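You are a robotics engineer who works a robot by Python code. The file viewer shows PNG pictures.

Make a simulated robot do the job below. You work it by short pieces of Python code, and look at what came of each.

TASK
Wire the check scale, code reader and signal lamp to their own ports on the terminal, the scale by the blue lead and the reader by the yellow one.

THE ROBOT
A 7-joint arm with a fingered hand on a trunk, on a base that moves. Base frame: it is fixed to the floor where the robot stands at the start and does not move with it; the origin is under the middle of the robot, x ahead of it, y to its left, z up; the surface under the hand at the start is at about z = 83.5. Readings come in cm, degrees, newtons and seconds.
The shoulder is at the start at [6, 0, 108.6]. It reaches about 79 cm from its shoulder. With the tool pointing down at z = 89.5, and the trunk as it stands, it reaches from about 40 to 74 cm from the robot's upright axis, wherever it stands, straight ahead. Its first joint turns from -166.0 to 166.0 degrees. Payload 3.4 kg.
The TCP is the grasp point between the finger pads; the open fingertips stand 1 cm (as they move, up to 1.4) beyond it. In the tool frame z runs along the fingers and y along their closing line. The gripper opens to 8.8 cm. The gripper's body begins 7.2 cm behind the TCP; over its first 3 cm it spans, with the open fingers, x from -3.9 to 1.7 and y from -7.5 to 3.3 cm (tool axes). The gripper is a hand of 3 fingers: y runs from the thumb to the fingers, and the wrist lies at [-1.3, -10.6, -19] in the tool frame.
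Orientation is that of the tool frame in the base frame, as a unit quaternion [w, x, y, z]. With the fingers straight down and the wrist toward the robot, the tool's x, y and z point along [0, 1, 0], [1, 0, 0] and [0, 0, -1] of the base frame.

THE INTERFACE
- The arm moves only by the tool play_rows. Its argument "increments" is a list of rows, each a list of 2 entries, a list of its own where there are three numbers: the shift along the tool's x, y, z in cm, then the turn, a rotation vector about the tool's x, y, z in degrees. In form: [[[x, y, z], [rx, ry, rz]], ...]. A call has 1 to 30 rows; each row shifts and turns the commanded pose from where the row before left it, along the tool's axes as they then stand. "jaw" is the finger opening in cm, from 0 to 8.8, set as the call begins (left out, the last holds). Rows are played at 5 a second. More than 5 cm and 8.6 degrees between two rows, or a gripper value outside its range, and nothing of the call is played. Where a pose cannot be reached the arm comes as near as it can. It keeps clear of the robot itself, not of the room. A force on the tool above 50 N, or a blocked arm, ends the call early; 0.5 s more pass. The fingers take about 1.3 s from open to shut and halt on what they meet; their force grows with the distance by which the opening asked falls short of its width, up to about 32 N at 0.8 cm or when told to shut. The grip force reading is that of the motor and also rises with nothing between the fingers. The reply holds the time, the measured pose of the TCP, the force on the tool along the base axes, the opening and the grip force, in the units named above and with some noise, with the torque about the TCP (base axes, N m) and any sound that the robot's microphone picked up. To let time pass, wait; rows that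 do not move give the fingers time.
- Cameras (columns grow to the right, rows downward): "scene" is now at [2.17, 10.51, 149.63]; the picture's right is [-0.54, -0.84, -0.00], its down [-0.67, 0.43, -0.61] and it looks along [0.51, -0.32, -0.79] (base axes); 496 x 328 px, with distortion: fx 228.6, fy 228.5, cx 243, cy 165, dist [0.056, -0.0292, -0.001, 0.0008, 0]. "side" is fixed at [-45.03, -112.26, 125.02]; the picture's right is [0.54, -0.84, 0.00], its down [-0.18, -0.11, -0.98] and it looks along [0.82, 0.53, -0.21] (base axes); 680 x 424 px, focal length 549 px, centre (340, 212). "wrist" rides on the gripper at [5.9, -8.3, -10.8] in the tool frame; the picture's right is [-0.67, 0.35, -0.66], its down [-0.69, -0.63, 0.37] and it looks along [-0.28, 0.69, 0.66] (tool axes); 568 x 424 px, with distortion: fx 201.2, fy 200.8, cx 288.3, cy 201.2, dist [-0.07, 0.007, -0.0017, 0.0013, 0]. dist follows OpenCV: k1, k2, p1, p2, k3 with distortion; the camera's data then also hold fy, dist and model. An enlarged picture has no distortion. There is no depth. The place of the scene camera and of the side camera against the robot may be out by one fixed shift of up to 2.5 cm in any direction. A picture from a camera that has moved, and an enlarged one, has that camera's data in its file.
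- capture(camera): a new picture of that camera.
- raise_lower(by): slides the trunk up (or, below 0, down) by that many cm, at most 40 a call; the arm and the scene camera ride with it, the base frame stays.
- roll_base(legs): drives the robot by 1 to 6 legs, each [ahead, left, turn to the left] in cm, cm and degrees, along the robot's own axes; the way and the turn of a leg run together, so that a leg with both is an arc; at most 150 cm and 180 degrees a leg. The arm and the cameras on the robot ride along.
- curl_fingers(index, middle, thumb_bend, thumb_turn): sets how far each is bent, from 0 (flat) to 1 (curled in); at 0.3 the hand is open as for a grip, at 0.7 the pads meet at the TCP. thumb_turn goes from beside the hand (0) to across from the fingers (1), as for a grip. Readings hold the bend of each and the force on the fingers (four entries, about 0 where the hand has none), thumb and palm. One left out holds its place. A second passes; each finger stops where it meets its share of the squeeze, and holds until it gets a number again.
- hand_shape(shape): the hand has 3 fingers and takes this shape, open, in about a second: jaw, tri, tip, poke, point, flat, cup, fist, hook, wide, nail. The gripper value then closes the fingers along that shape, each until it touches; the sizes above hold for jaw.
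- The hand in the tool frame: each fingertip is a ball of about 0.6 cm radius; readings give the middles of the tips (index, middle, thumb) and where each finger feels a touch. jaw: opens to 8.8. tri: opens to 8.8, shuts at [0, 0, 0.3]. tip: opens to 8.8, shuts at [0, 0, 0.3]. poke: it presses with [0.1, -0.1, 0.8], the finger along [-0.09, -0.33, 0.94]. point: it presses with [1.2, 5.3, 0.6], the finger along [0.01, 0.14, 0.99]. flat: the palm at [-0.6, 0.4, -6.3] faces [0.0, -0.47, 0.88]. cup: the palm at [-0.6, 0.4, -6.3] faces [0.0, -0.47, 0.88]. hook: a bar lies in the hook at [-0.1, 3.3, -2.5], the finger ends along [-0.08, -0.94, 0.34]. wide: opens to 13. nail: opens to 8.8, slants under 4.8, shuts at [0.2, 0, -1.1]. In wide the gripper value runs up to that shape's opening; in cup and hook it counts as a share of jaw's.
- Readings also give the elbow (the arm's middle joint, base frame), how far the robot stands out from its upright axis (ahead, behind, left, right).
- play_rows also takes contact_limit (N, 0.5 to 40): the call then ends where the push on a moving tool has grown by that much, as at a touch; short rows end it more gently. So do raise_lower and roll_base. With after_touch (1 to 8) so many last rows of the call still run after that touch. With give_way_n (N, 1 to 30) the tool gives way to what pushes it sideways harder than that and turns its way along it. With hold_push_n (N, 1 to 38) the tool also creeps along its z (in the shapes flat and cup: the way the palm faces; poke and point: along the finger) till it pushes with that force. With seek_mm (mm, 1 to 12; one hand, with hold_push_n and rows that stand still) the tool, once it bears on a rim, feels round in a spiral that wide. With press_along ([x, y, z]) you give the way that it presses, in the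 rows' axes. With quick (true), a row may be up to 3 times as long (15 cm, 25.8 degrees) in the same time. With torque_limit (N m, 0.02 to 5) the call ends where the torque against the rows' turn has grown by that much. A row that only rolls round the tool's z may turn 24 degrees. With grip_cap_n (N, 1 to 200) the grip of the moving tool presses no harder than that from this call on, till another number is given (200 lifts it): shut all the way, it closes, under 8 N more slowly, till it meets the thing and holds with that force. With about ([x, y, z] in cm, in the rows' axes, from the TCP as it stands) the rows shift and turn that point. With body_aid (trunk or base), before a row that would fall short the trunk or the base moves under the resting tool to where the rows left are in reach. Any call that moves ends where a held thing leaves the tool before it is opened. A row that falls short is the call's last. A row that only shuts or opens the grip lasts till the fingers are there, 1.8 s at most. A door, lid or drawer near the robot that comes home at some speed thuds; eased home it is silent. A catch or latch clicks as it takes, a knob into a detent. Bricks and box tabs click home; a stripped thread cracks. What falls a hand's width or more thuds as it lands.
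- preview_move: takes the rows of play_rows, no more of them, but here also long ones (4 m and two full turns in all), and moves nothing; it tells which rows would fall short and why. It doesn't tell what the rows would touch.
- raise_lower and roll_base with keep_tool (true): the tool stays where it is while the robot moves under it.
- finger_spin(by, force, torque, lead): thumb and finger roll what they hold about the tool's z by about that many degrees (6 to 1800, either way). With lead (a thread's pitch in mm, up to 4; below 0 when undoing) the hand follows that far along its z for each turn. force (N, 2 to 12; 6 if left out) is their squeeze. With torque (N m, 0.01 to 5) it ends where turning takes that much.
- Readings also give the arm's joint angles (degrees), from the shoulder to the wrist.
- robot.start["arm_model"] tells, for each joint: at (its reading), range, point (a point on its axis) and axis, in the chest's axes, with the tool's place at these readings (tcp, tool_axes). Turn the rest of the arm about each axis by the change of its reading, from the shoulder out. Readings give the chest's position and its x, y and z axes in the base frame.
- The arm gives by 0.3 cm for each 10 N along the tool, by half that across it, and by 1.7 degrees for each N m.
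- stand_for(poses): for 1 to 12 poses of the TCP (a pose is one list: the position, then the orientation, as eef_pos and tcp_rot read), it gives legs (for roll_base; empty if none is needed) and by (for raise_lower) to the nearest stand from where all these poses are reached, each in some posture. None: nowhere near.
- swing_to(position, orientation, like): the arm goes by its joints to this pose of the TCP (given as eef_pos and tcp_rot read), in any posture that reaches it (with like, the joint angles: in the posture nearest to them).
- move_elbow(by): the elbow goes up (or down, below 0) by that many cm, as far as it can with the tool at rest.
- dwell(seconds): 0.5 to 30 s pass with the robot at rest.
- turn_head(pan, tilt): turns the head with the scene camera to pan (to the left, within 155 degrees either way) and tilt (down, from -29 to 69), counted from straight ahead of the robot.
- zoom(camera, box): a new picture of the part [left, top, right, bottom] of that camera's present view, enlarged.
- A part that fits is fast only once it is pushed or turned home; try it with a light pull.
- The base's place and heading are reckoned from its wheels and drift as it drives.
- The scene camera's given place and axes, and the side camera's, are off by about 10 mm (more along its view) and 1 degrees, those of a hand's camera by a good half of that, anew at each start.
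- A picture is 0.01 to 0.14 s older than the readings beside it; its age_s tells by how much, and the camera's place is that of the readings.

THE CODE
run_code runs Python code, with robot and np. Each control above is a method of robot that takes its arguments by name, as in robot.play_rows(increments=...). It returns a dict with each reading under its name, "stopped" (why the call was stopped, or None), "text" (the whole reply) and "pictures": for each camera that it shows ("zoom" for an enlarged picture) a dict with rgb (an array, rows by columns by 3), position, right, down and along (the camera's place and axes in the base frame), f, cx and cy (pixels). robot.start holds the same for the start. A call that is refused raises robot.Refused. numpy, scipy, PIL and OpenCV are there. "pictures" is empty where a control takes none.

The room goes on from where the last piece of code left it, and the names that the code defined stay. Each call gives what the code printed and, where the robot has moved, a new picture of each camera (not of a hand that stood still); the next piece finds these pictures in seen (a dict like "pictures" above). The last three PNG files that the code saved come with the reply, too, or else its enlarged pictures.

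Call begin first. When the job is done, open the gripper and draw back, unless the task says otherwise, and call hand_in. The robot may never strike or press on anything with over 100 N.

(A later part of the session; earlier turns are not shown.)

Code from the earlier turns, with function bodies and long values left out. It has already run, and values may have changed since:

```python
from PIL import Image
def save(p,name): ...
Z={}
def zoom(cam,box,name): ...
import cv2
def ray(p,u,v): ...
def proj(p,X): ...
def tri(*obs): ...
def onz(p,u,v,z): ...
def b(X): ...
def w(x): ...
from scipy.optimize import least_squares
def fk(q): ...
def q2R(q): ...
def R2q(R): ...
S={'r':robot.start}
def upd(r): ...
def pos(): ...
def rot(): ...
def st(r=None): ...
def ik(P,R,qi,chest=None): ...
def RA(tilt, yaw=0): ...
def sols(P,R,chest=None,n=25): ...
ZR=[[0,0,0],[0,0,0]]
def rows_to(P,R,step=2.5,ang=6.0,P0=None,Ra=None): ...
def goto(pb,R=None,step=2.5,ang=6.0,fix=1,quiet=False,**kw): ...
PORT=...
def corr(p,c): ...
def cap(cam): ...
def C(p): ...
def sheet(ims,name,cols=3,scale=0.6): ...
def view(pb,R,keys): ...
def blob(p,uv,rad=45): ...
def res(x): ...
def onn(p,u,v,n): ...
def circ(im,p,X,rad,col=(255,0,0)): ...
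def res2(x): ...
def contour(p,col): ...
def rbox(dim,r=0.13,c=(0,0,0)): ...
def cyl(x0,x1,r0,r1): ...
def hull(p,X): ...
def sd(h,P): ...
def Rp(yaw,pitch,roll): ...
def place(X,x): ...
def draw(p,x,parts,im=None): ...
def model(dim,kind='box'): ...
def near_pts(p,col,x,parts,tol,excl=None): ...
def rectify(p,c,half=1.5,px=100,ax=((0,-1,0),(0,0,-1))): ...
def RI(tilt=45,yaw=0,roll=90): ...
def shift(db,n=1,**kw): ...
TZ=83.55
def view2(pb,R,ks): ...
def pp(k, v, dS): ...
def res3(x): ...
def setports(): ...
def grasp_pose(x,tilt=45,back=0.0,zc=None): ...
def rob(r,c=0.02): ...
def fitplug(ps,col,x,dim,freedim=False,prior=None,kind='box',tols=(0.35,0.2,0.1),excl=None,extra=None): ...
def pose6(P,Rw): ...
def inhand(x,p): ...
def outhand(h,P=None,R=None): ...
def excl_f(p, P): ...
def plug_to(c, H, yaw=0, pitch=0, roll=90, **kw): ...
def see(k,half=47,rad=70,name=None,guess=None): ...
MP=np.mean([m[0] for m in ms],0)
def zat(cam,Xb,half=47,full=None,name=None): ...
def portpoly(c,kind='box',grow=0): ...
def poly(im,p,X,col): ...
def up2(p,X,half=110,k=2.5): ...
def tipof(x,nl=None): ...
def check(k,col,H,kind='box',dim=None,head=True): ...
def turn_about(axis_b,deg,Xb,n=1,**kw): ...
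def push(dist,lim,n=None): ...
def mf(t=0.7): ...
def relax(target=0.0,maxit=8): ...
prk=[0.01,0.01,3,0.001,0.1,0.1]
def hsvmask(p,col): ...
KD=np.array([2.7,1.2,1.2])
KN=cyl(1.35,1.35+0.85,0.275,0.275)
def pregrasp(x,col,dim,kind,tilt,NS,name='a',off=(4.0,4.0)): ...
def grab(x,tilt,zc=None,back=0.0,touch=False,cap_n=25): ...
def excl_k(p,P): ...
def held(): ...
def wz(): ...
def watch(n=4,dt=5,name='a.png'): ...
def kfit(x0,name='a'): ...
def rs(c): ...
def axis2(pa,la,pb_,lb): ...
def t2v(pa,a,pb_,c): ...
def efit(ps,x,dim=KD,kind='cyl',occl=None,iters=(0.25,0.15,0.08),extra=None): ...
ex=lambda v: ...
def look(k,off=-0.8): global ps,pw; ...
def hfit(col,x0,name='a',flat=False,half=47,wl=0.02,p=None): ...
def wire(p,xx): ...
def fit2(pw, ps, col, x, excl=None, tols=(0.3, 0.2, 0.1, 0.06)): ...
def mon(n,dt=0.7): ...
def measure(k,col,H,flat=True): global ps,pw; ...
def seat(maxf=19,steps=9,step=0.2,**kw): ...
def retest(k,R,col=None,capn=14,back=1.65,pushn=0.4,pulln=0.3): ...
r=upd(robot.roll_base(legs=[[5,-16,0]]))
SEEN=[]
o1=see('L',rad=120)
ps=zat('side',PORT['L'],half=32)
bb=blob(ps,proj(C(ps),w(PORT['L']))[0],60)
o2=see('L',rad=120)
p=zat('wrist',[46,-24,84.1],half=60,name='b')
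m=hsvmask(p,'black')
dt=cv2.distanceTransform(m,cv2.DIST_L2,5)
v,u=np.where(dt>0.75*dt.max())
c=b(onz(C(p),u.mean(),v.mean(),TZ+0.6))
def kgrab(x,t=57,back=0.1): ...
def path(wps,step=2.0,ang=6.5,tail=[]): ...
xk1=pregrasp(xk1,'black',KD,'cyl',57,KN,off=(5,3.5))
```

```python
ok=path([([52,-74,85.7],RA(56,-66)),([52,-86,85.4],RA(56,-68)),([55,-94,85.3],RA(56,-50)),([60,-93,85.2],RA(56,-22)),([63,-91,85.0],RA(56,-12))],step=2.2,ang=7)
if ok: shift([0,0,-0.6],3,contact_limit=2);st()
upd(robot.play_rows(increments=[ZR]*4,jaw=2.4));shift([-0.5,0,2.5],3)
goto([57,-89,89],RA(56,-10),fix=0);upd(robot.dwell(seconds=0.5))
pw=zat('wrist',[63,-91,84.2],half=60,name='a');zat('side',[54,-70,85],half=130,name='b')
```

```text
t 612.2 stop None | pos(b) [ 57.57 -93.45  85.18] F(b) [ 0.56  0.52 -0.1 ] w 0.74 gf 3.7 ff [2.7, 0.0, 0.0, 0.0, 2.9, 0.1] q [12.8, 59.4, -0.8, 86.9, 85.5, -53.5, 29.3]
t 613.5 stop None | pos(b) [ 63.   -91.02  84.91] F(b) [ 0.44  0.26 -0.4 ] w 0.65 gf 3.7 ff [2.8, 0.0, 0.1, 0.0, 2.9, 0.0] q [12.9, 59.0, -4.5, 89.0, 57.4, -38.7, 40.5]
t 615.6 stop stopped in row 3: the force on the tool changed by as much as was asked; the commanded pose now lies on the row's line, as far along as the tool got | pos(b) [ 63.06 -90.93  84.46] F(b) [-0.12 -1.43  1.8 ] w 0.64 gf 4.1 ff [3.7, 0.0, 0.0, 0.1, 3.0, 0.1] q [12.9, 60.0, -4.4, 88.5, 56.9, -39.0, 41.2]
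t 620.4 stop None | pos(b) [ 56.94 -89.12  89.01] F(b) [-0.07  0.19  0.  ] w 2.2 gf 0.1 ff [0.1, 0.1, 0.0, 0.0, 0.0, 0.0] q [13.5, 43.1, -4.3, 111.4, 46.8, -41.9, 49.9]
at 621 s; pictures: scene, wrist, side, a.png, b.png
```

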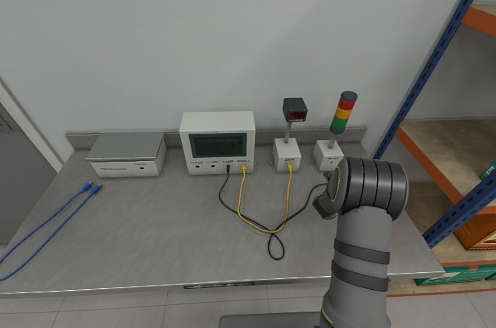

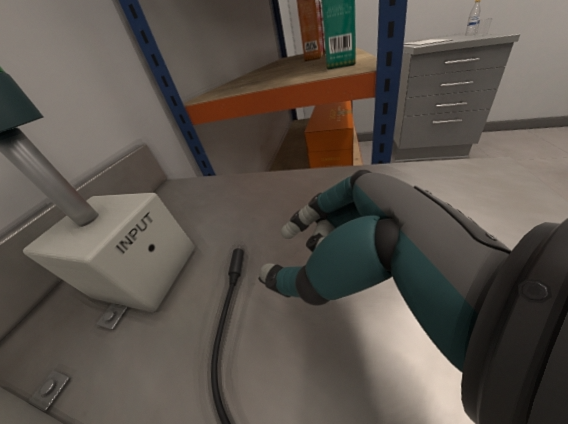

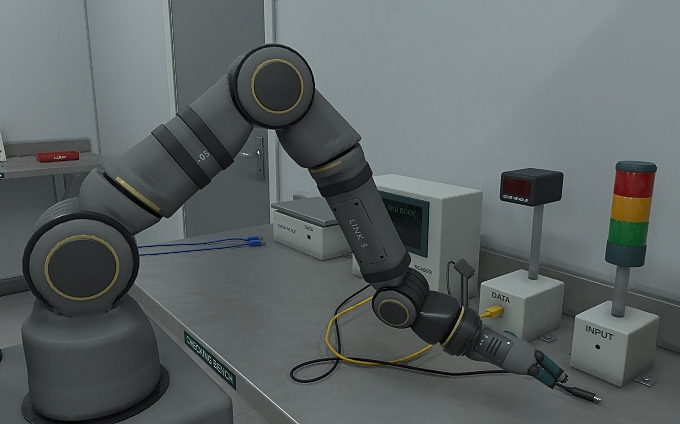

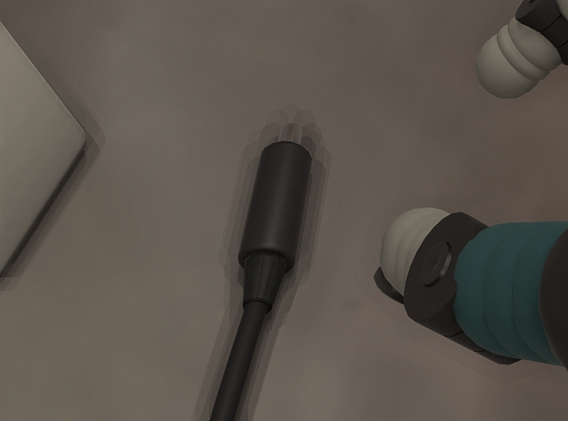

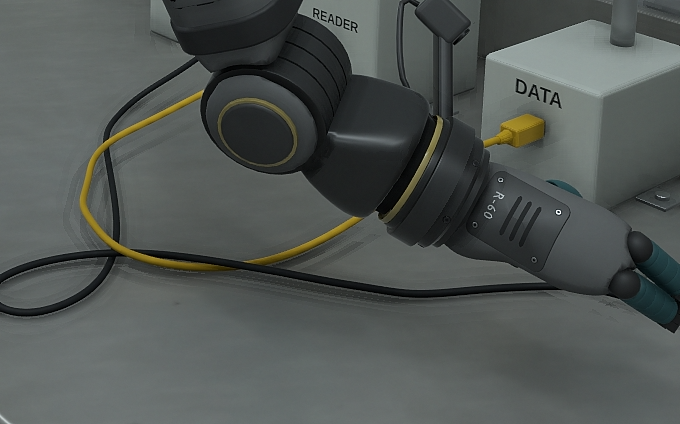

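```python
pa=C(pw);X1=b(onz(pa,291,124,TZ+0.6));X2=b(onz(pa,257,305,TZ+0.6));X3=b(onz(pa,228,400,TZ+0.35));print(X1,X2,X3)
dd=(X1-X2)/np.linalg.norm(X1-X2);print(np.degrees(np.arctan2(dd[1],dd[0])))
upd(robot.play_rows(increments=[ZR]*3,jaw=0.4))
g=X3+[2.6,0.3,0];g[2]=TZ+1.15;R=RA(18,0)
goto(g+[-1,0,4],R,fix=0);goto(g+[0,0,2],R,fix=0);goto(g,R,step=0.4,contact_limit=2.5,fix=0)
zat('side',g,half=45,name='c')
shift([-11,-1.5,0],10,contact_limit=4);st()
shift([0.8,0,0],1);shift([0,0,4],3)
upd(robot.play_rows(increments=[ZR]*3,jaw=2.4))
goto([50,-86,90],RA(50,-25),fix=0);upd(robot.dwell(seconds=0.5))
pw=zat('wrist',[56,-92,84.2],half=70,name='a');zat('side',[52,-75,85],half=130,name='b')
```

```text
[ 63.91 -93.23  84.15] [ 62.82 -88.61  84.15] [ 62.77 -86.83  83.9 ]
-76.74304343705349
t 623.9 stop None | pos(b) [ 64.37 -86.33  88.77] F(b) [-0.98  0.07 -0.5 ] w 0.45 gf 0.1 ff [0.0, 0.0, 0.1, 0.0, 0.0, 0.0] q [17.7, 55.1, 9.1, 69.1, 119.8, -46.3, -58.6]
t 624.6 stop None | pos(b) [ 65.41 -86.65  86.72] F(b) [-0.16  0.15  0.7 ] w 0.45 gf 0.1 ff [0.0, 0.0, 0.0, 0.0, 0.1, 0.0] q [17.5, 59.8, 8.9, 64.7, 118.9, -45.4, -58.4]
t 626.4 stop None | pos(b) [ 65.25 -86.56  84.69] F(b) [-0.2   0.25  0.5 ] w 0.45 gf 0.1 ff [0.1, 0.0, 0.0, 0.1, 0.0, 0.0] q [16.8, 62.2, 8.2, 64.2, 117.7, -44.2, -56.1]
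t 631.4 stop None | pos(b) [ 54.29 -88.09  84.63] F(b) [0.02 0.54 0.4 ] w 0.41 gf 0.0 ff [0.0, 0.0, 0.0, 0.0, 0.1, 0.0] q [15.3, 43.3, -2.9, 100.6, 103.4, -28.7, -34.3]
t 636.1 stop None | pos(b) [ 49.89 -86.02  90.08] F(b) [ 0.7  -0.17  1.2 ] w 2.39 gf 0.0 ff [0.0, 0.1, 0.1, 0.1, 0.0, 0.1] q [1.0, 34.4, -8.5, 121.7, 78.4, -45.6, 37.1]
at 637 s; pictures: scene, wrist, side, c.png, a.png, b.png
```

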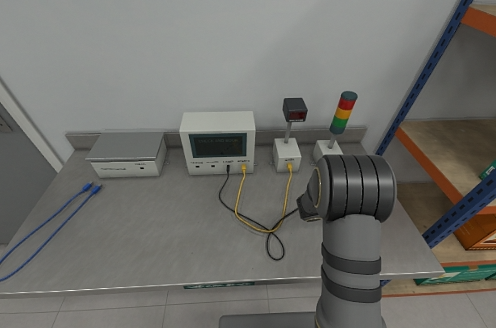

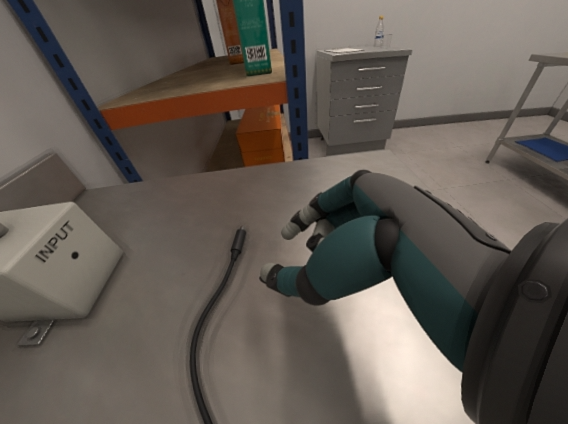

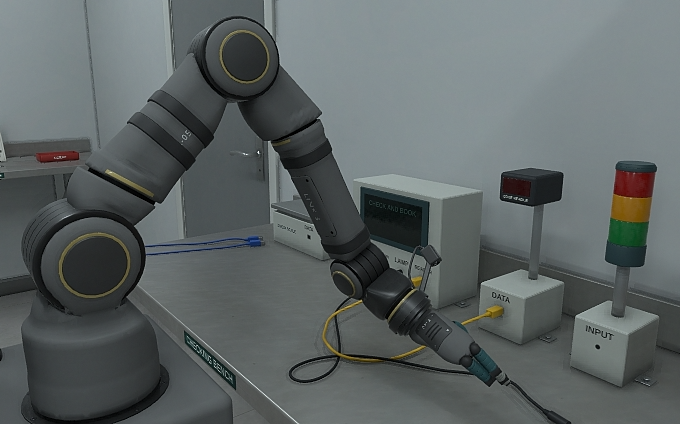

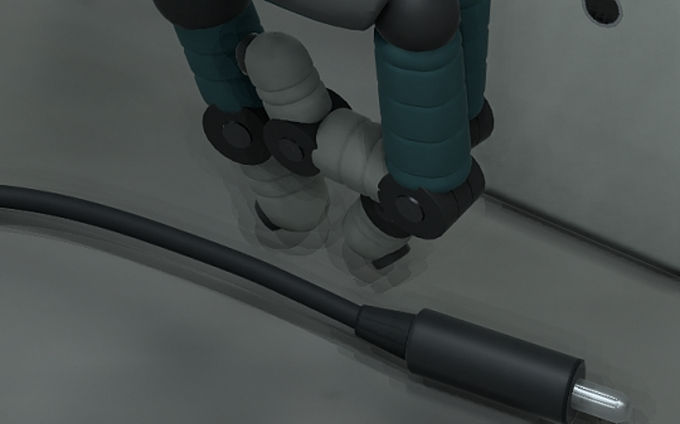

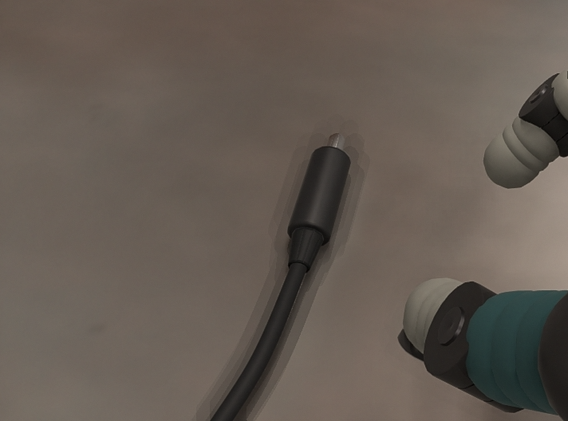

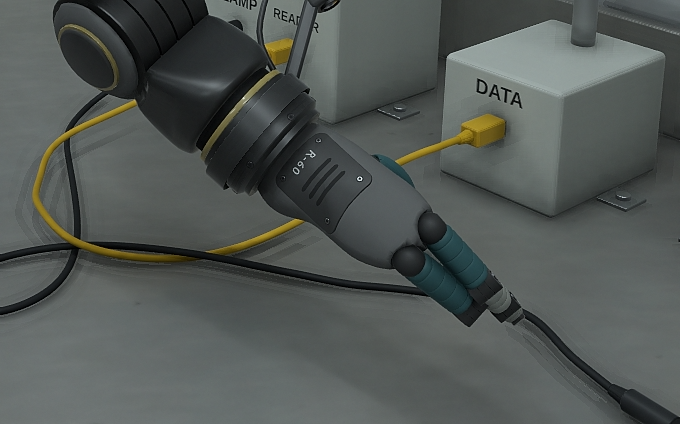

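```python
pa=C(pw);X1=b(onz(pa,337,133,TZ+0.6));X2=b(onz(pa,299,265,TZ+0.6));print(X1,X2)
yw=np.degrees(np.arctan2(*(X1-X2)[[1,0]]));c=X1+(X2-X1)/np.linalg.norm(X2-X1)*2.2
xk1,_=fitplug([pw],'black',[*c,yw,0,0],KD,False,kind='cyl',prior=prk,tols=(0.3,0.15,0.08))
for t_,dy in((45,5),(50,8)):
    g,R=grasp_pose(xk1+[0,0,0,dy,0,0],t_,0.1)
    q,e,pts=ik(w(g),R,np.array(S['r']['joint angles']));print(t_,q.round(0),round(e,3),'wrist',b(pts[5]),'cam',b(w(g)+R@MP))
```

```text
[ 55.01 -94.64  84.15] [ 55.64 -89.89  84.15]
fit [ 55.28 -92.21  84.15 -98.56  -0.05   0.04] [2.7 1.2 1.2] med 0.012 [136]
45 [  14.   93.   15.   14.  121. -106.    6.] 3.458 wrist [ 62.8  -77.11  98.06] cam [ 63.77 -89.01  96.4 ]
50 [  13.   95.   13.   14.  118. -105.    8.] 2.807 wrist [ 62.8  -75.78  96.61] cam [ 63.6  -87.53  96.03]
at 637 s; pictures: none, as the robot has not moved
```

```python
pf=C(cap('wrist'))
for uv in [(218,298),(200,335),(195,365),(199,395),(208,420)]: print(b(onz(pf,*uv,TZ+0.3)))
X3=b(onz(pf,199,395,TZ+0.3))
upd(robot.play_rows(increments=[ZR]*3,jaw=0.4))
g=X3+[2.8,0,0];g[2]=TZ+1.15;R=RA(18,0)
goto(g+[-1,0,5],R,fix=0);goto(g+[0,0,2],R,fix=0);goto(g,R,step=0.4,contact_limit=2.5,fix=0)
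zat('side',g,half=45,name='c')
shift([-14,-2,0],12,contact_limit=4);st()
shift([0.8,0,0],1);shift([0,0,4],3)
upd(robot.play_rows(increments=[ZR]*3,jaw=2.4))
goto([46,-82,91],RA(50,-30),fix=0);upd(robot.dwell(seconds=0.5))
pw=zat('wrist',[52,-89,84.2],half=70,name='a')
```

```text
[ 56.77 -86.01  83.85]
[ 57.83 -82.97  83.85]
[ 57.79 -80.86  83.85]
[ 57.1  -79.01  83.85]
[ 56.23 -77.64  83.85]
t 640.4 stop None | pos(b) [ 59.   -79.    89.67] F(b) [ 0.06 -1.04 -0.3 ] w 0.41 gf 0.1 ff [0.1, 0.0, 0.0, 0.0, 0.1, 0.1] q [9.7, 40.8, 6.7, 92.7, 116.5, -45.2, -43.5]
t 641.2 stop None | pos(b) [ 59.98 -78.81  86.54] F(b) [ 0.36 -0.4  -0.1 ] w 0.41 gf 0.0 ff [0.0, 0.0, 0.1, 0.0, 0.0, 0.1] q [8.4, 46.5, 5.6, 89.4, 114.1, -43.7, -39.7]
t 642.7 stop None | pos(b) [ 59.83 -79.11  84.86] F(b) [0.12 0.26 0.3 ] w 0.41 gf 0.0 ff [0.0, 0.0, 0.0, 0.1, 0.1, 0.0] q [8.1, 48.8, 4.6, 89.2, 112.3, -42.2, -37.1]
t 648.9 stop None | pos(b) [ 45.61 -81.32  84.77] F(b) [-0.49  0.78  0.8 ] w 0.53 gf 0.0 ff [0.1, 0.0, 0.0, 0.0, 0.0, 0.0] q [4.5, 29.8, -6.5, 126.7, 88.6, -30.2, -9.0]
t 654.4 stop None | pos(b) [ 46.04 -81.91  91.06] F(b) [-0.34 -0.23  0.  ] w 2.22 gf 0.1 ff [0.1, 0.1, 0.0, 0.1, 0.0, 0.1] q [-4.7, 28.6, -5.5, 129.3, 88.8, -52.9, 37.1]
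at 655 s; pictures: scene, wrist, side, c.png, a.png
```

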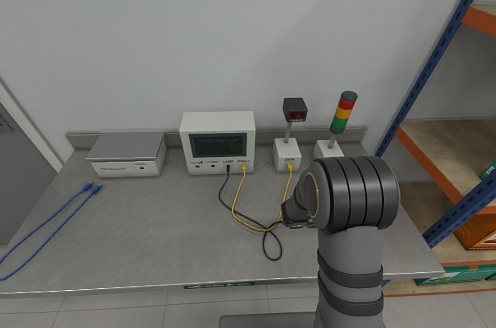

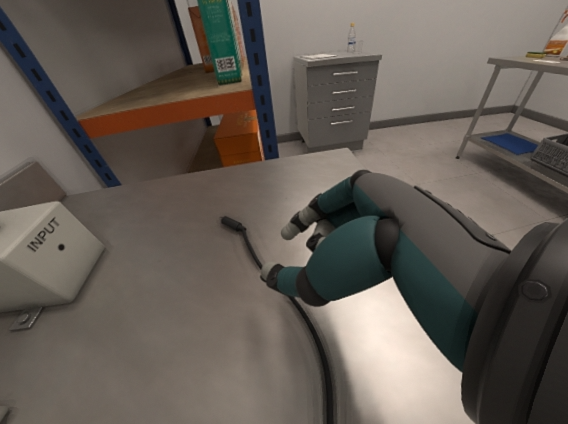

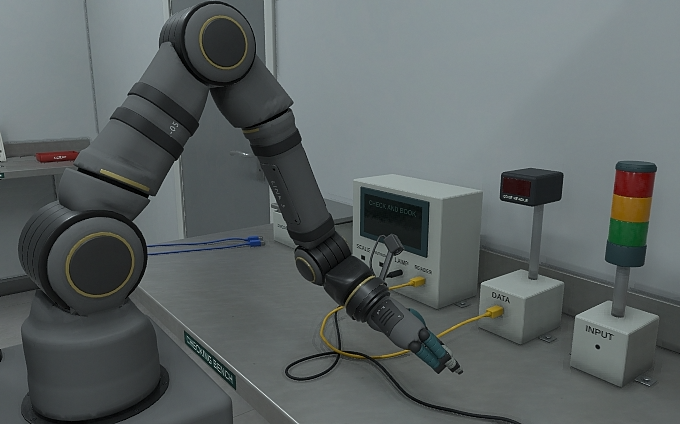

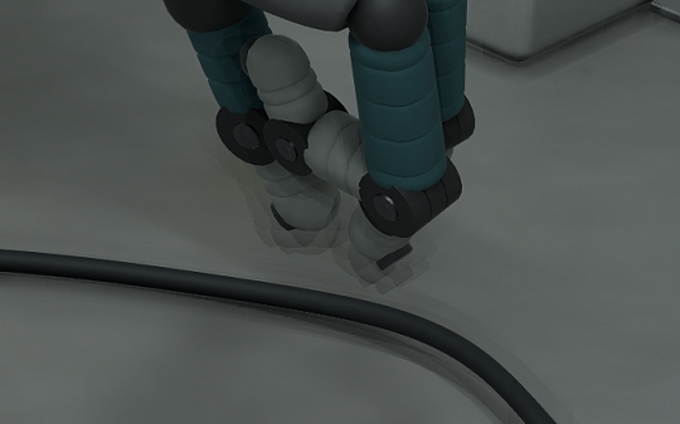

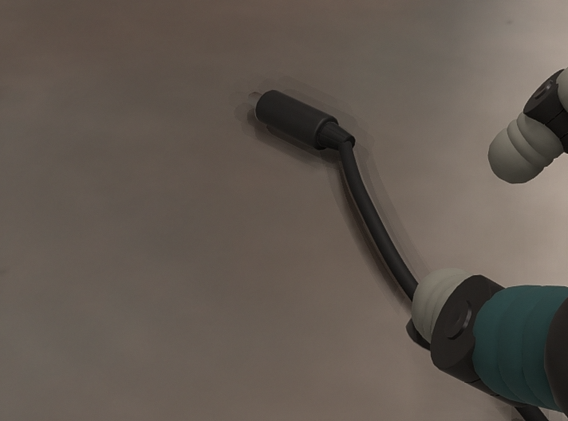

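```python
pa=C(pw);X1=b(onz(pa,251,97,TZ+0.6));X2=b(onz(pa,347,141,TZ+0.6));print(X1,X2)
yw=np.degrees(np.arctan2(*(X1-X2)[[1,0]]));c=X1+(X2-X1)/np.linalg.norm(X2-X1)*2.2
xk1,_=fitplug([pw],'black',[*c,yw,0,0],KD,False,kind='cyl',prior=prk,tols=(0.3,0.15,0.08))
xk1=pregrasp(xk1,'black',KD,'cyl',57,KN,off=(5,3.5))
zat('side',xk1[:3]+[-1,2,0],half=45,name='b')
```

```text
[ 53.86 -94.15  84.15] [ 50.43 -91.19  84.15]
fit [ 52.13 -92.6   84.15 -41.46  -0.02  -0.  ] [2.7 1.2 1.2] med 0.014 [111]
t 656.2 stop None | pos(b) [ 48.27 -89.17  91.01] F(b) [-0.43 -0.58  0.5 ] w 2.22 gf 0.0 ff [0.0, 0.1, 0.0, 0.0, 0.0, 0.1] q [0.1, 39.0, -9.4, 115.5, 91.6, -55.0, 39.8]
t 657.2 stop None | pos(b) [ 48.19 -89.21  87.94] F(b) [0.81 0.4  0.1 ] w 2.22 gf 0.1 ff [0.0, 0.1, 0.0, 0.0, 0.1, 0.0] q [0.1, 44.9, -9.3, 113.3, 90.2, -54.8, 43.7]
fit [ 52.28 -92.66  84.15 -41.95  -0.07  -0.03] [2.7 1.2 1.2] med 0.009 [238]
fit [ 52.28 -92.66  84.15 -41.92  -0.01  -0.02] [2.7 1.2 1.2] med 0.007 [237]
fit [ 52.28 -92.66  84.15 -42.01  -0.03  -0.02] [2.7 1.2 1.2] med 0.006 [236]
at 658 s; pictures: scene, wrist, side, a.png
```

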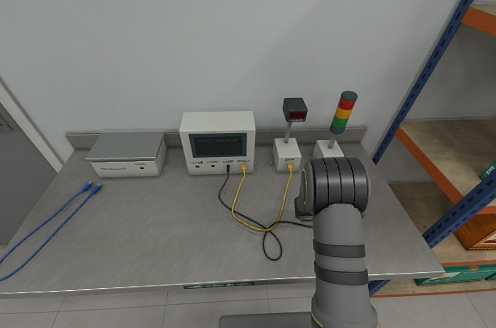

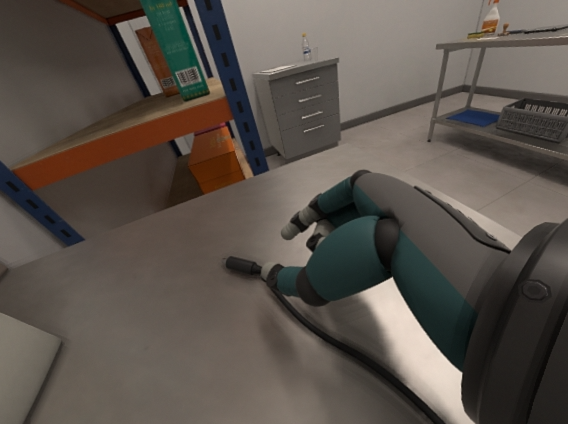

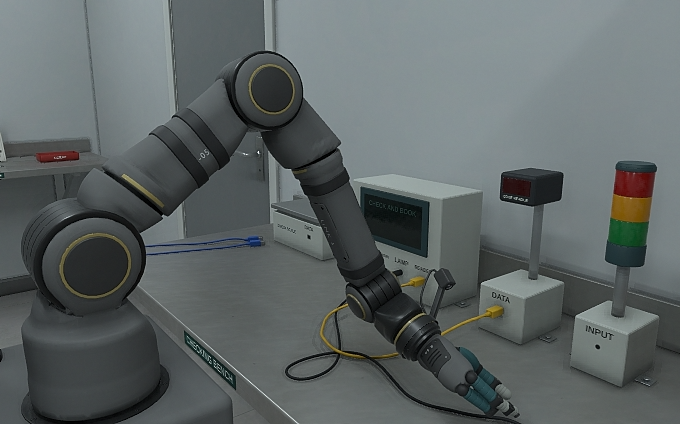

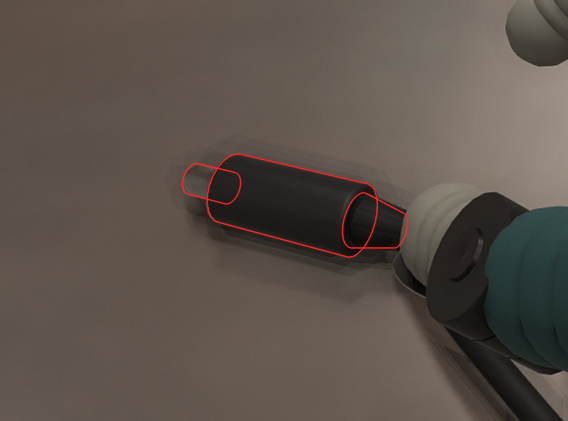

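```python
upd(robot.play_rows(increments=[ZR]*2,jaw=2.5,grip_cap_n=8))
kgrab(xk1,57,0.15)
ok=path([([52.6,-92.7,85.6],RA(57,-39)),([61,-90.5,86],RA(56,-12)),([66.3,-89.0,88.78],RA(55,-1))],step=2.0,ang=6,tail=[ZR,ZR])
look('L',-1.6)
```

```text
t 659.6 stop None | pos(b) [ 51.92 -92.35  86.35] F(b) [-0.08  0.5   1.1 ] w 2.35 gf 0.1 ff [0.0, 0.1, 0.0, 0.0, 0.1, 0.0] q [3.9, 53.1, -9.9, 100.4, 91.0, -52.4, 38.7]
t 661.7 stop None | pos(b) [ 51.85 -92.43  84.57] F(b) [-0.81 -0.4   0.6 ] w 2.35 gf 0.0 ff [0.0, 0.0, 0.0, 0.0, 0.0, 0.0] q [4.0, 56.5, -9.7, 98.5, 90.7, -52.6, 40.6]
t 663.3 stop stopped in row 6: the force on the tool changed by as much as was asked; the commanded pose now lies on the row's line, as far along as the tool got | pos(b) [ 51.96 -92.46  84.32] F(b) [0.85 0.3  0.6 ] w 2.29 gf 8.0 ff [1.4, 0.0, 0.1, 0.0, 1.4, 0.1] q [4.0, 56.9, -9.7, 98.4, 90.6, -52.6, 40.9]
[[-0.03, 0.62, 0.21], None, [0.01, -0.55, 0.08]]
t 665.1 stop None | pos(b) [ 51.87 -92.34  84.34] F(b) [-0.36  0.4   1.4 ] w 1.48 gf 4.1 ff [1.5, 0.0, 0.0, 0.1, 1.9, 0.0] q [4.0, 56.8, -9.7, 98.2, 90.8, -52.7, 40.6]
[[0.01, 1.05, 0.2], [-0.7, -0.3, -4.61], [0.19, -1.04, 0.21]] [[0.01, 0.71, 0.3], None, [-0.09, -0.76, 0.47]]
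t 667.6 stop None | pos(b) [ 66.38 -89.21  88.72] F(b) [-1.16 -0.63 -0.1 ] w 1.28 gf 3.4 ff [2.4, 0.1, 0.0, 0.0, 2.3, 0.0] q [7.2, 55.1, -13.2, 87.9, 48.6, -26.0, 45.4]
at 668 s; pictures: scene, wrist, side, c.png, a.png, b.png
```

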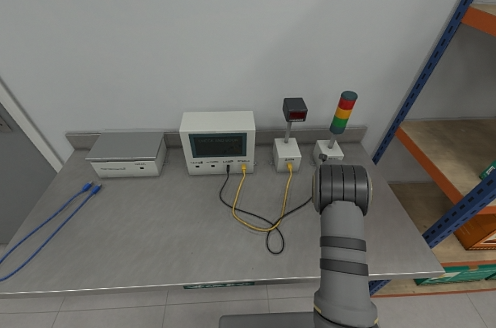

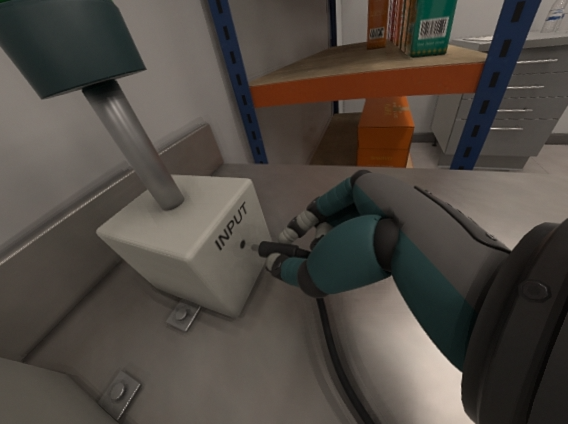

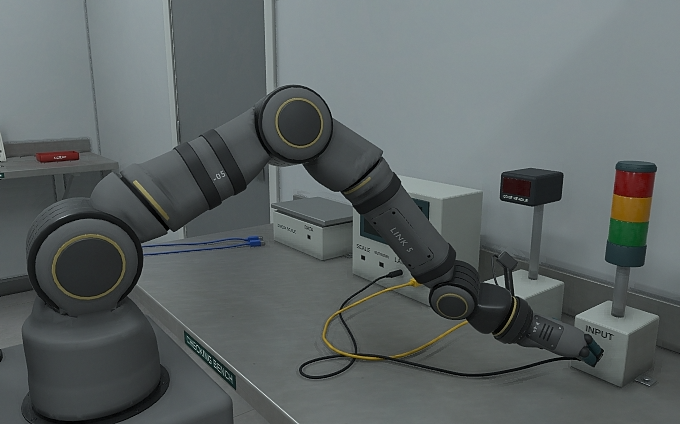

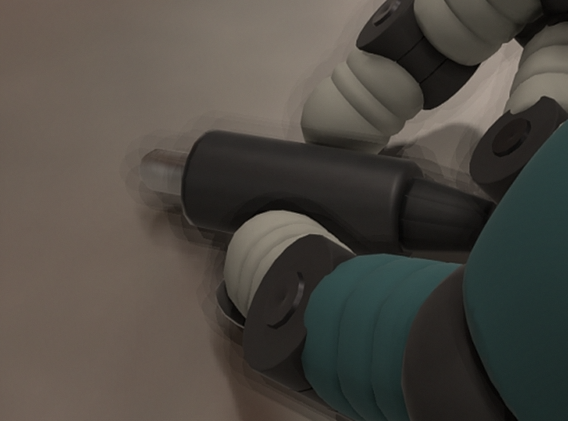

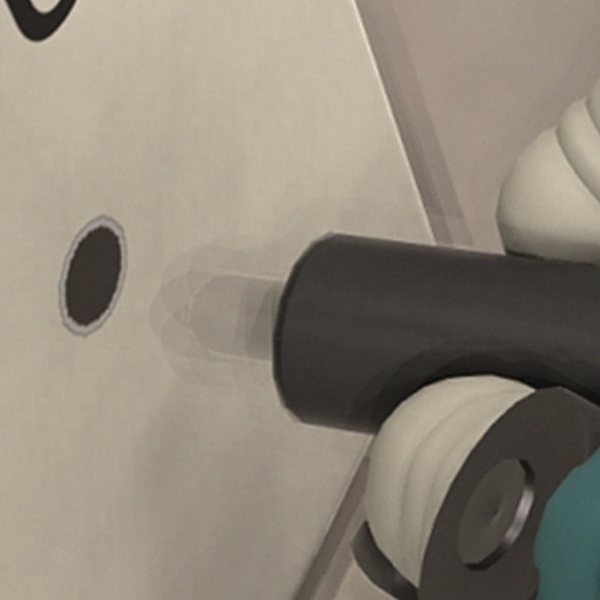

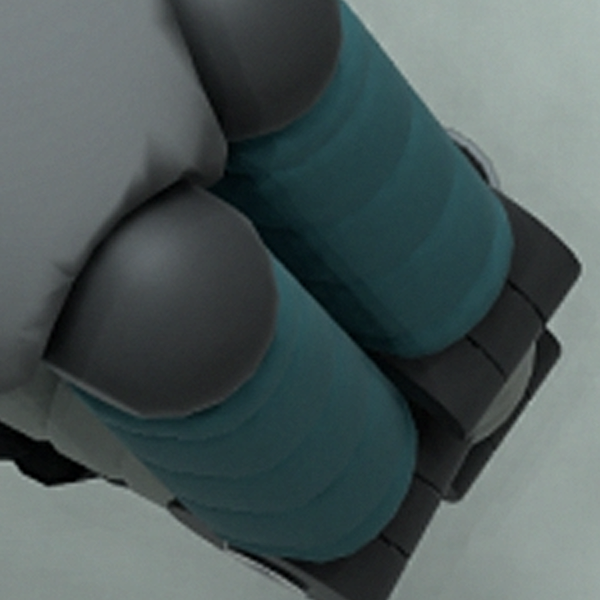

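```python
pwz=pw
pw2=zat('wrist',b(pos())+[0.6,0,0],half=47);ps2=zat('side',b(pos())+[-1.5,0,-0.5],half=32)
Image.fromarray(np.clip(pw2['rgb']*1.7,0,255).astype(np.uint8)).save('a.png');Image.fromarray(np.clip(ps2['rgb']*1.7,0,255).astype(np.uint8)).save('b.png')
print(S['r']['fingertips'])
Pp=b(onz(C(pwz),93,276,88.5));print('port',Pp)
for ymid in(-0.1,0,0.1):
    o,d=ray(C(pwz),201,311);yy=pwz['R'][:,1];X=o+d*((pwz['tcp']+ymid*yy-o)@yy)/(d@yy);print(ymid,'tip',b(X),Pp-b(X))
```

```text
[[0.09, 0.98, 0.31], [-0.7, -0.3, -4.61], [0.02, -1.1, 0.14]]
port [ 69.8  -88.97  88.5 ]
-0.1 tip [ 69.1  -89.04  88.23] [0.7  0.07 0.27]
0 tip [ 69.21 -89.14  88.07] [0.6  0.17 0.43]
0.1 tip [ 69.31 -89.24  87.91] [0.49 0.27 0.59]
at 668 s; pictures: a.png, b.png
```

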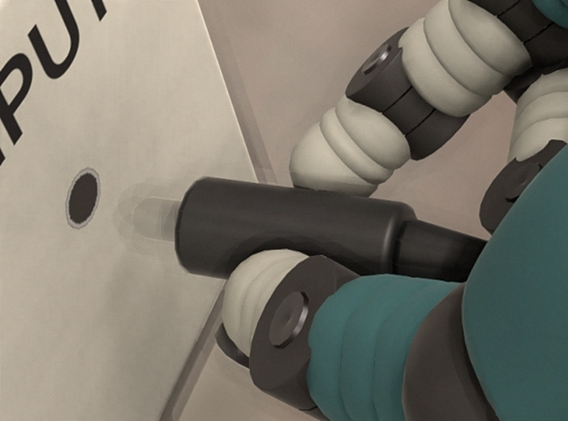

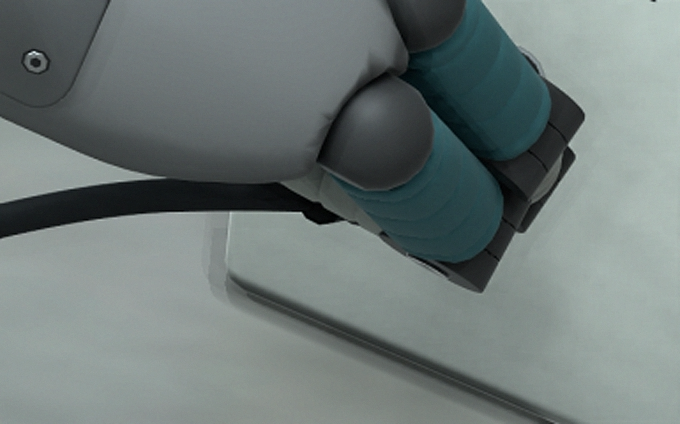

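```python
ps2['cam']='side'
so=proj(C(ps2),w(Pp))[0];print('port predicted in side',so, 'true L px', proj(C(ps2),ray(C(so_:=zat('side',PORT['L'],half=32)),336.18,210.74)[0]+100*ray(C(so_),336.18,210.74)[1]) if False else '')
k_,ps0,uv0=[o for o in [('L',Z.get('none'),None)]][0]
# port's pixel in the full side picture, from the earlier unoccluded view
pL=robot.zoom(camera='side',box=[597-32,347-20,597+32,347+20])['pictures']['zoom'];o_,d_=ray(pL,346.87,210.83);true=proj(ps2,o_+100*d_)[0];print('true',true)
psx=dict(ps2);psx['cx']+=true[0]-so[0];psx['cy']+=true[1]-so[1]
pw2['tips']=[[0.06,1.0,0.27],[-0.7,-0.3,-4.6],[0.08,-1.07,0.18]]
c1=C(pw2);cs_=C(psx)
top=np.array([(215,177),(260,183),(300,189),(350,196),(395,203)],float);bot=np.array([(195,274),(215,277)],float);fr=np.array([(176,235),(182,200),(184,266)],float);rear=np.array([(413,212)],float)
mid=pw2['tcp']+pw2['R']@[0.07,-0.04,0.23]
for wy in (0.0,0.3):
    def f(v):
        x=np.r_[v,0];h=hull(c1,place(model(KD+[0,0,0],'cyl')[0],x));sc=0.0125
        be=proj(cs_,place(np.array([[-2.35,0,0]]),x))[0]
        return np.r_[sd(h,np.r_[top,bot,fr])*sc,(proj(c1,place(np.array([[2.2,0,0]]),x))[0]-[136,217])*sc,(be-[318,204])*0.018*[0.3,1],wy*((w(v[:3])-mid)@pw2['R'][:,1]),0.002*v[3]]
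    s=least_squares(f,[66.7,-89.1,88.4,0,-4],x_scale=[1,1,1,20,20]);x=np.r_[s.x,0]
    print(x,'tip',tipof(x,2.2),'port-tip',Pp-tipof(x,2.2),s.fun.round(2),'in tool',pw2['R'].T@(w(x[:3])-pw2['tcp']))
sheet([draw(pw2,x,model(KD,'cyl')+[KN]),draw(psx,x,model(KD,'cyl')+[KN])],'a.png',2,1)
```

```text
port predicted in side [520.39  83.39] true L px 
true [516.15  72.71]
[ 66.79 -89.04  88.39   3.06   1.23   0.  ] tip [ 68.98 -88.92  88.44] port-tip [ 0.82 -0.05  0.06] [ 0.    0.01 -0.   -0.   -0.01 -0.   -0.01  0.    0.02 -0.04  0.01 -0.03  0.02 -0.   -0.    0.01] in tool [ 0.04 -0.05  0.36]
[ 66.79 -89.04  88.39   3.04   1.19   0.  ] tip [ 68.98 -88.92  88.43] port-tip [ 0.82 -0.04  0.07] [ 0.    0.01 -0.   -0.   -0.01 -0.   -0.01  0.    0.02 -0.04  0.01 -0.03  0.02 -0.   -0.    0.01] in tool [ 0.04 -0.05  0.36]
at 668 s; pictures: a.png
```

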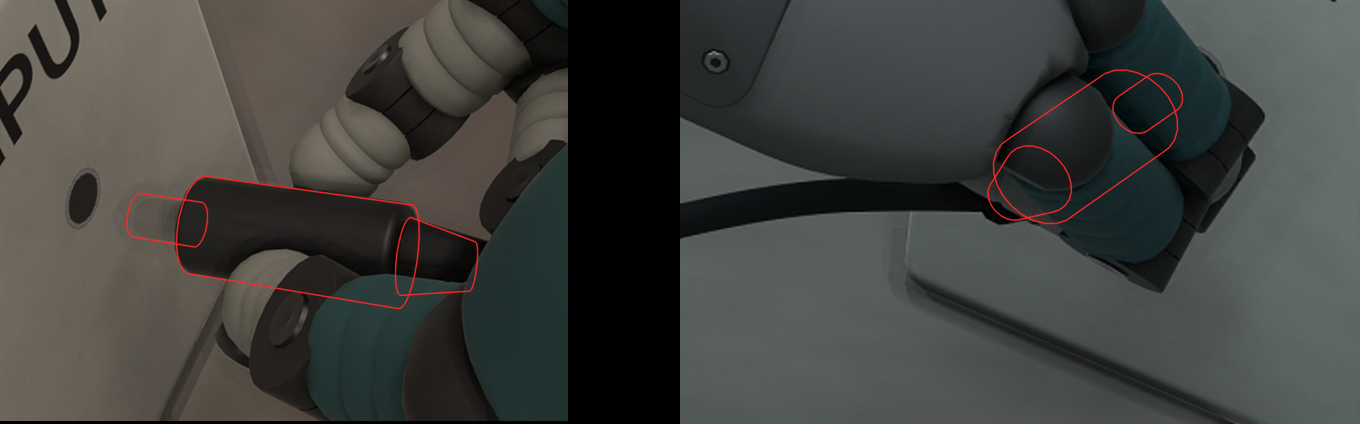

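```python
R=rot();ab=(R.T@(w(tipof(x,2.2))-pw2['tcp'])).tolist()
r=upd(robot.play_rows(increments=[[(R.T@w([0.3,-0.05,0.07])).tolist(),(R.T@w([0,0.8,-2.5])).tolist()],[(R.T@w([0.28,0,0])).tolist(),[0,0,0]],ZR],about=ab));st()
look('L',-0.8)
```

```text
t 668.4 stop None | pos(b) [ 67.   -89.04  88.89] F(b) [-0.34 -0.23  0.2 ] w 1.28 gf 3.8 ff [2.2, 0.1, 0.0, 0.0, 2.3, 0.0] q [4.3, 56.3, -15.6, 85.4, 58.7, -24.8, 38.8]
at 669 s; pictures: scene, wrist, side, a.png, b.png
```

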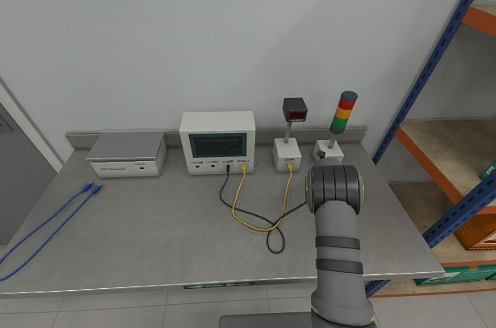

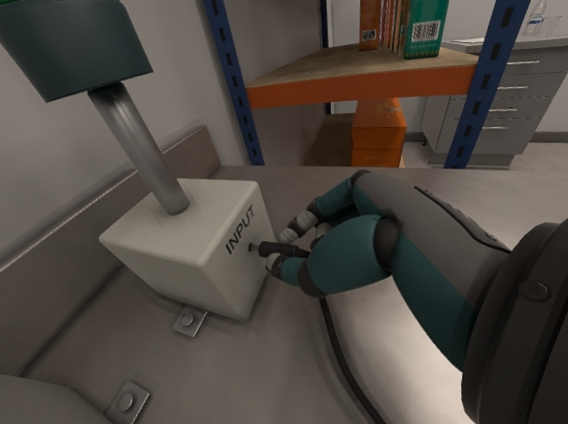

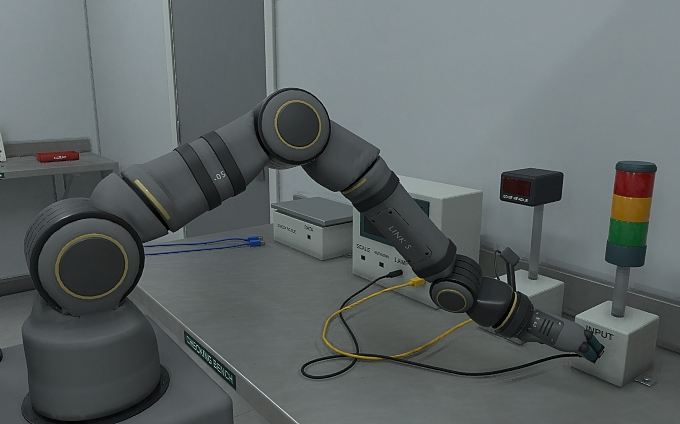

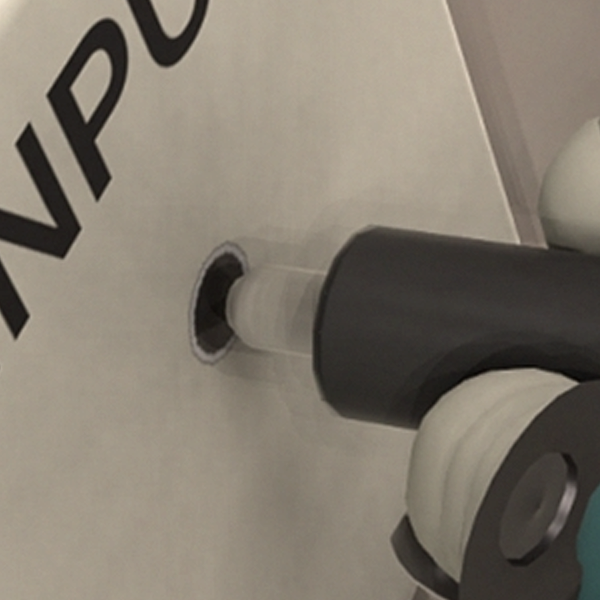

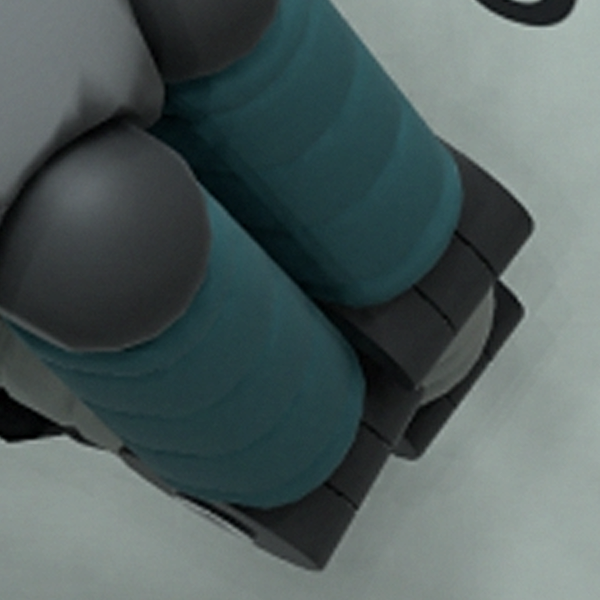

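```python
r=shift([0.75,0,0],7,contact_limit=6)
st()
look('L',-0.8)
```

```text
t 669.9 stop stopped in row 4: the held thing left the tool; the commanded pose is now the measured one | pos(b) [ 67.28 -89.01  88.87] F(b) [ 0.07 -0.19  0.6 ] w 0.28 gf 0.1 ff [0.1, 0.0, 0.0, 0.1, 0.0, 0.0] q [4.3, 56.8, -15.7, 84.4, 59.5, -24.6, 38.1]
at 670 s; pictures: scene, wrist, side, a.png, b.png
```

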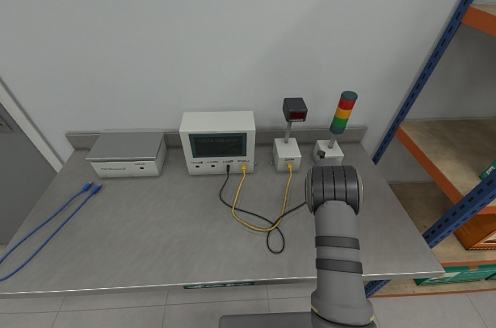

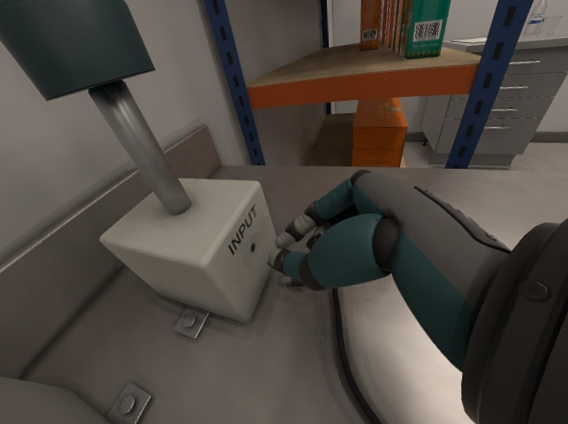

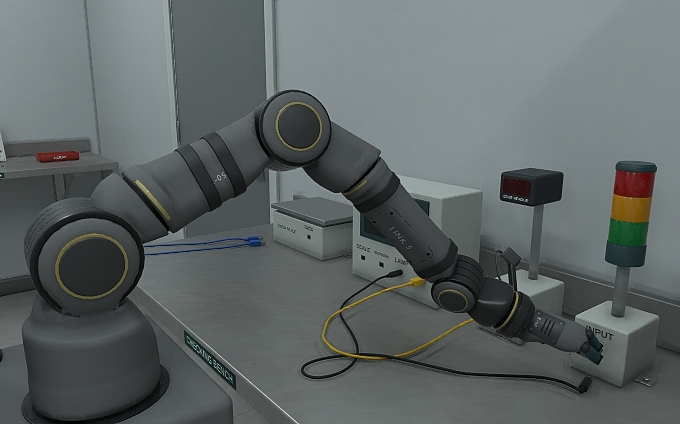

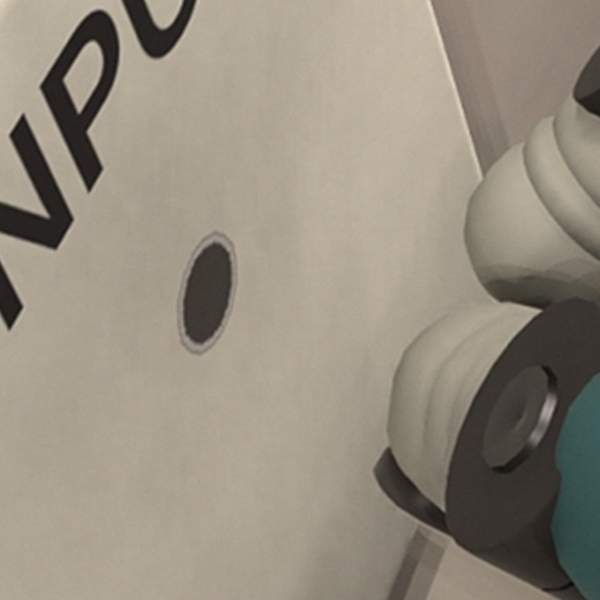

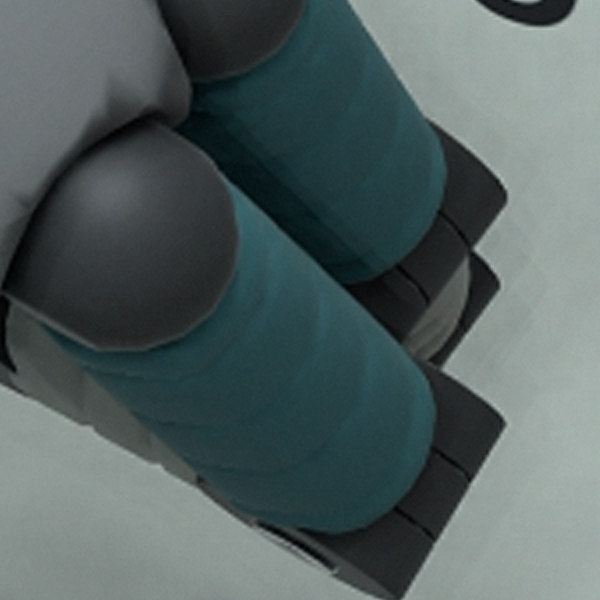

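```python
import inspect
upd(robot.play_rows(increments=[ZR]*2,jaw=2.4))
goto([61,-89.0,93.5],RA(50,0),fix=0)
upd(robot.dwell(seconds=0.5))
p=zat('wrist',[64.5,-89.5,84.2],half=60,name='a')
ps=zat('side',[64.5,-89.5,84.2],half=45,name='b')
st()
```

```text
t 672.2 stop None | pos(b) [ 60.77 -89.06  93.57] F(b) [ 0.3  -0.53 -1.2 ] w 2.29 gf 0.0 ff [0.0, 0.1, 0.1, 0.0, 0.0, 0.1] q [7.0, 38.5, -15.2, 104.8, 44.8, -22.5, 42.2]
t 672.7 stop None | pos(b) [ 60.78 -89.07  93.57] F(b) [0.19 0.07 0.3 ] w 2.29 gf 0.1 ff [0.0, 0.1, 0.0, 0.1, 0.0, 0.1] q [7.0, 38.5, -15.2, 104.7, 44.8, -22.4, 42.1]
at 673 s; pictures: scene, wrist, side, a.png, b.png
```

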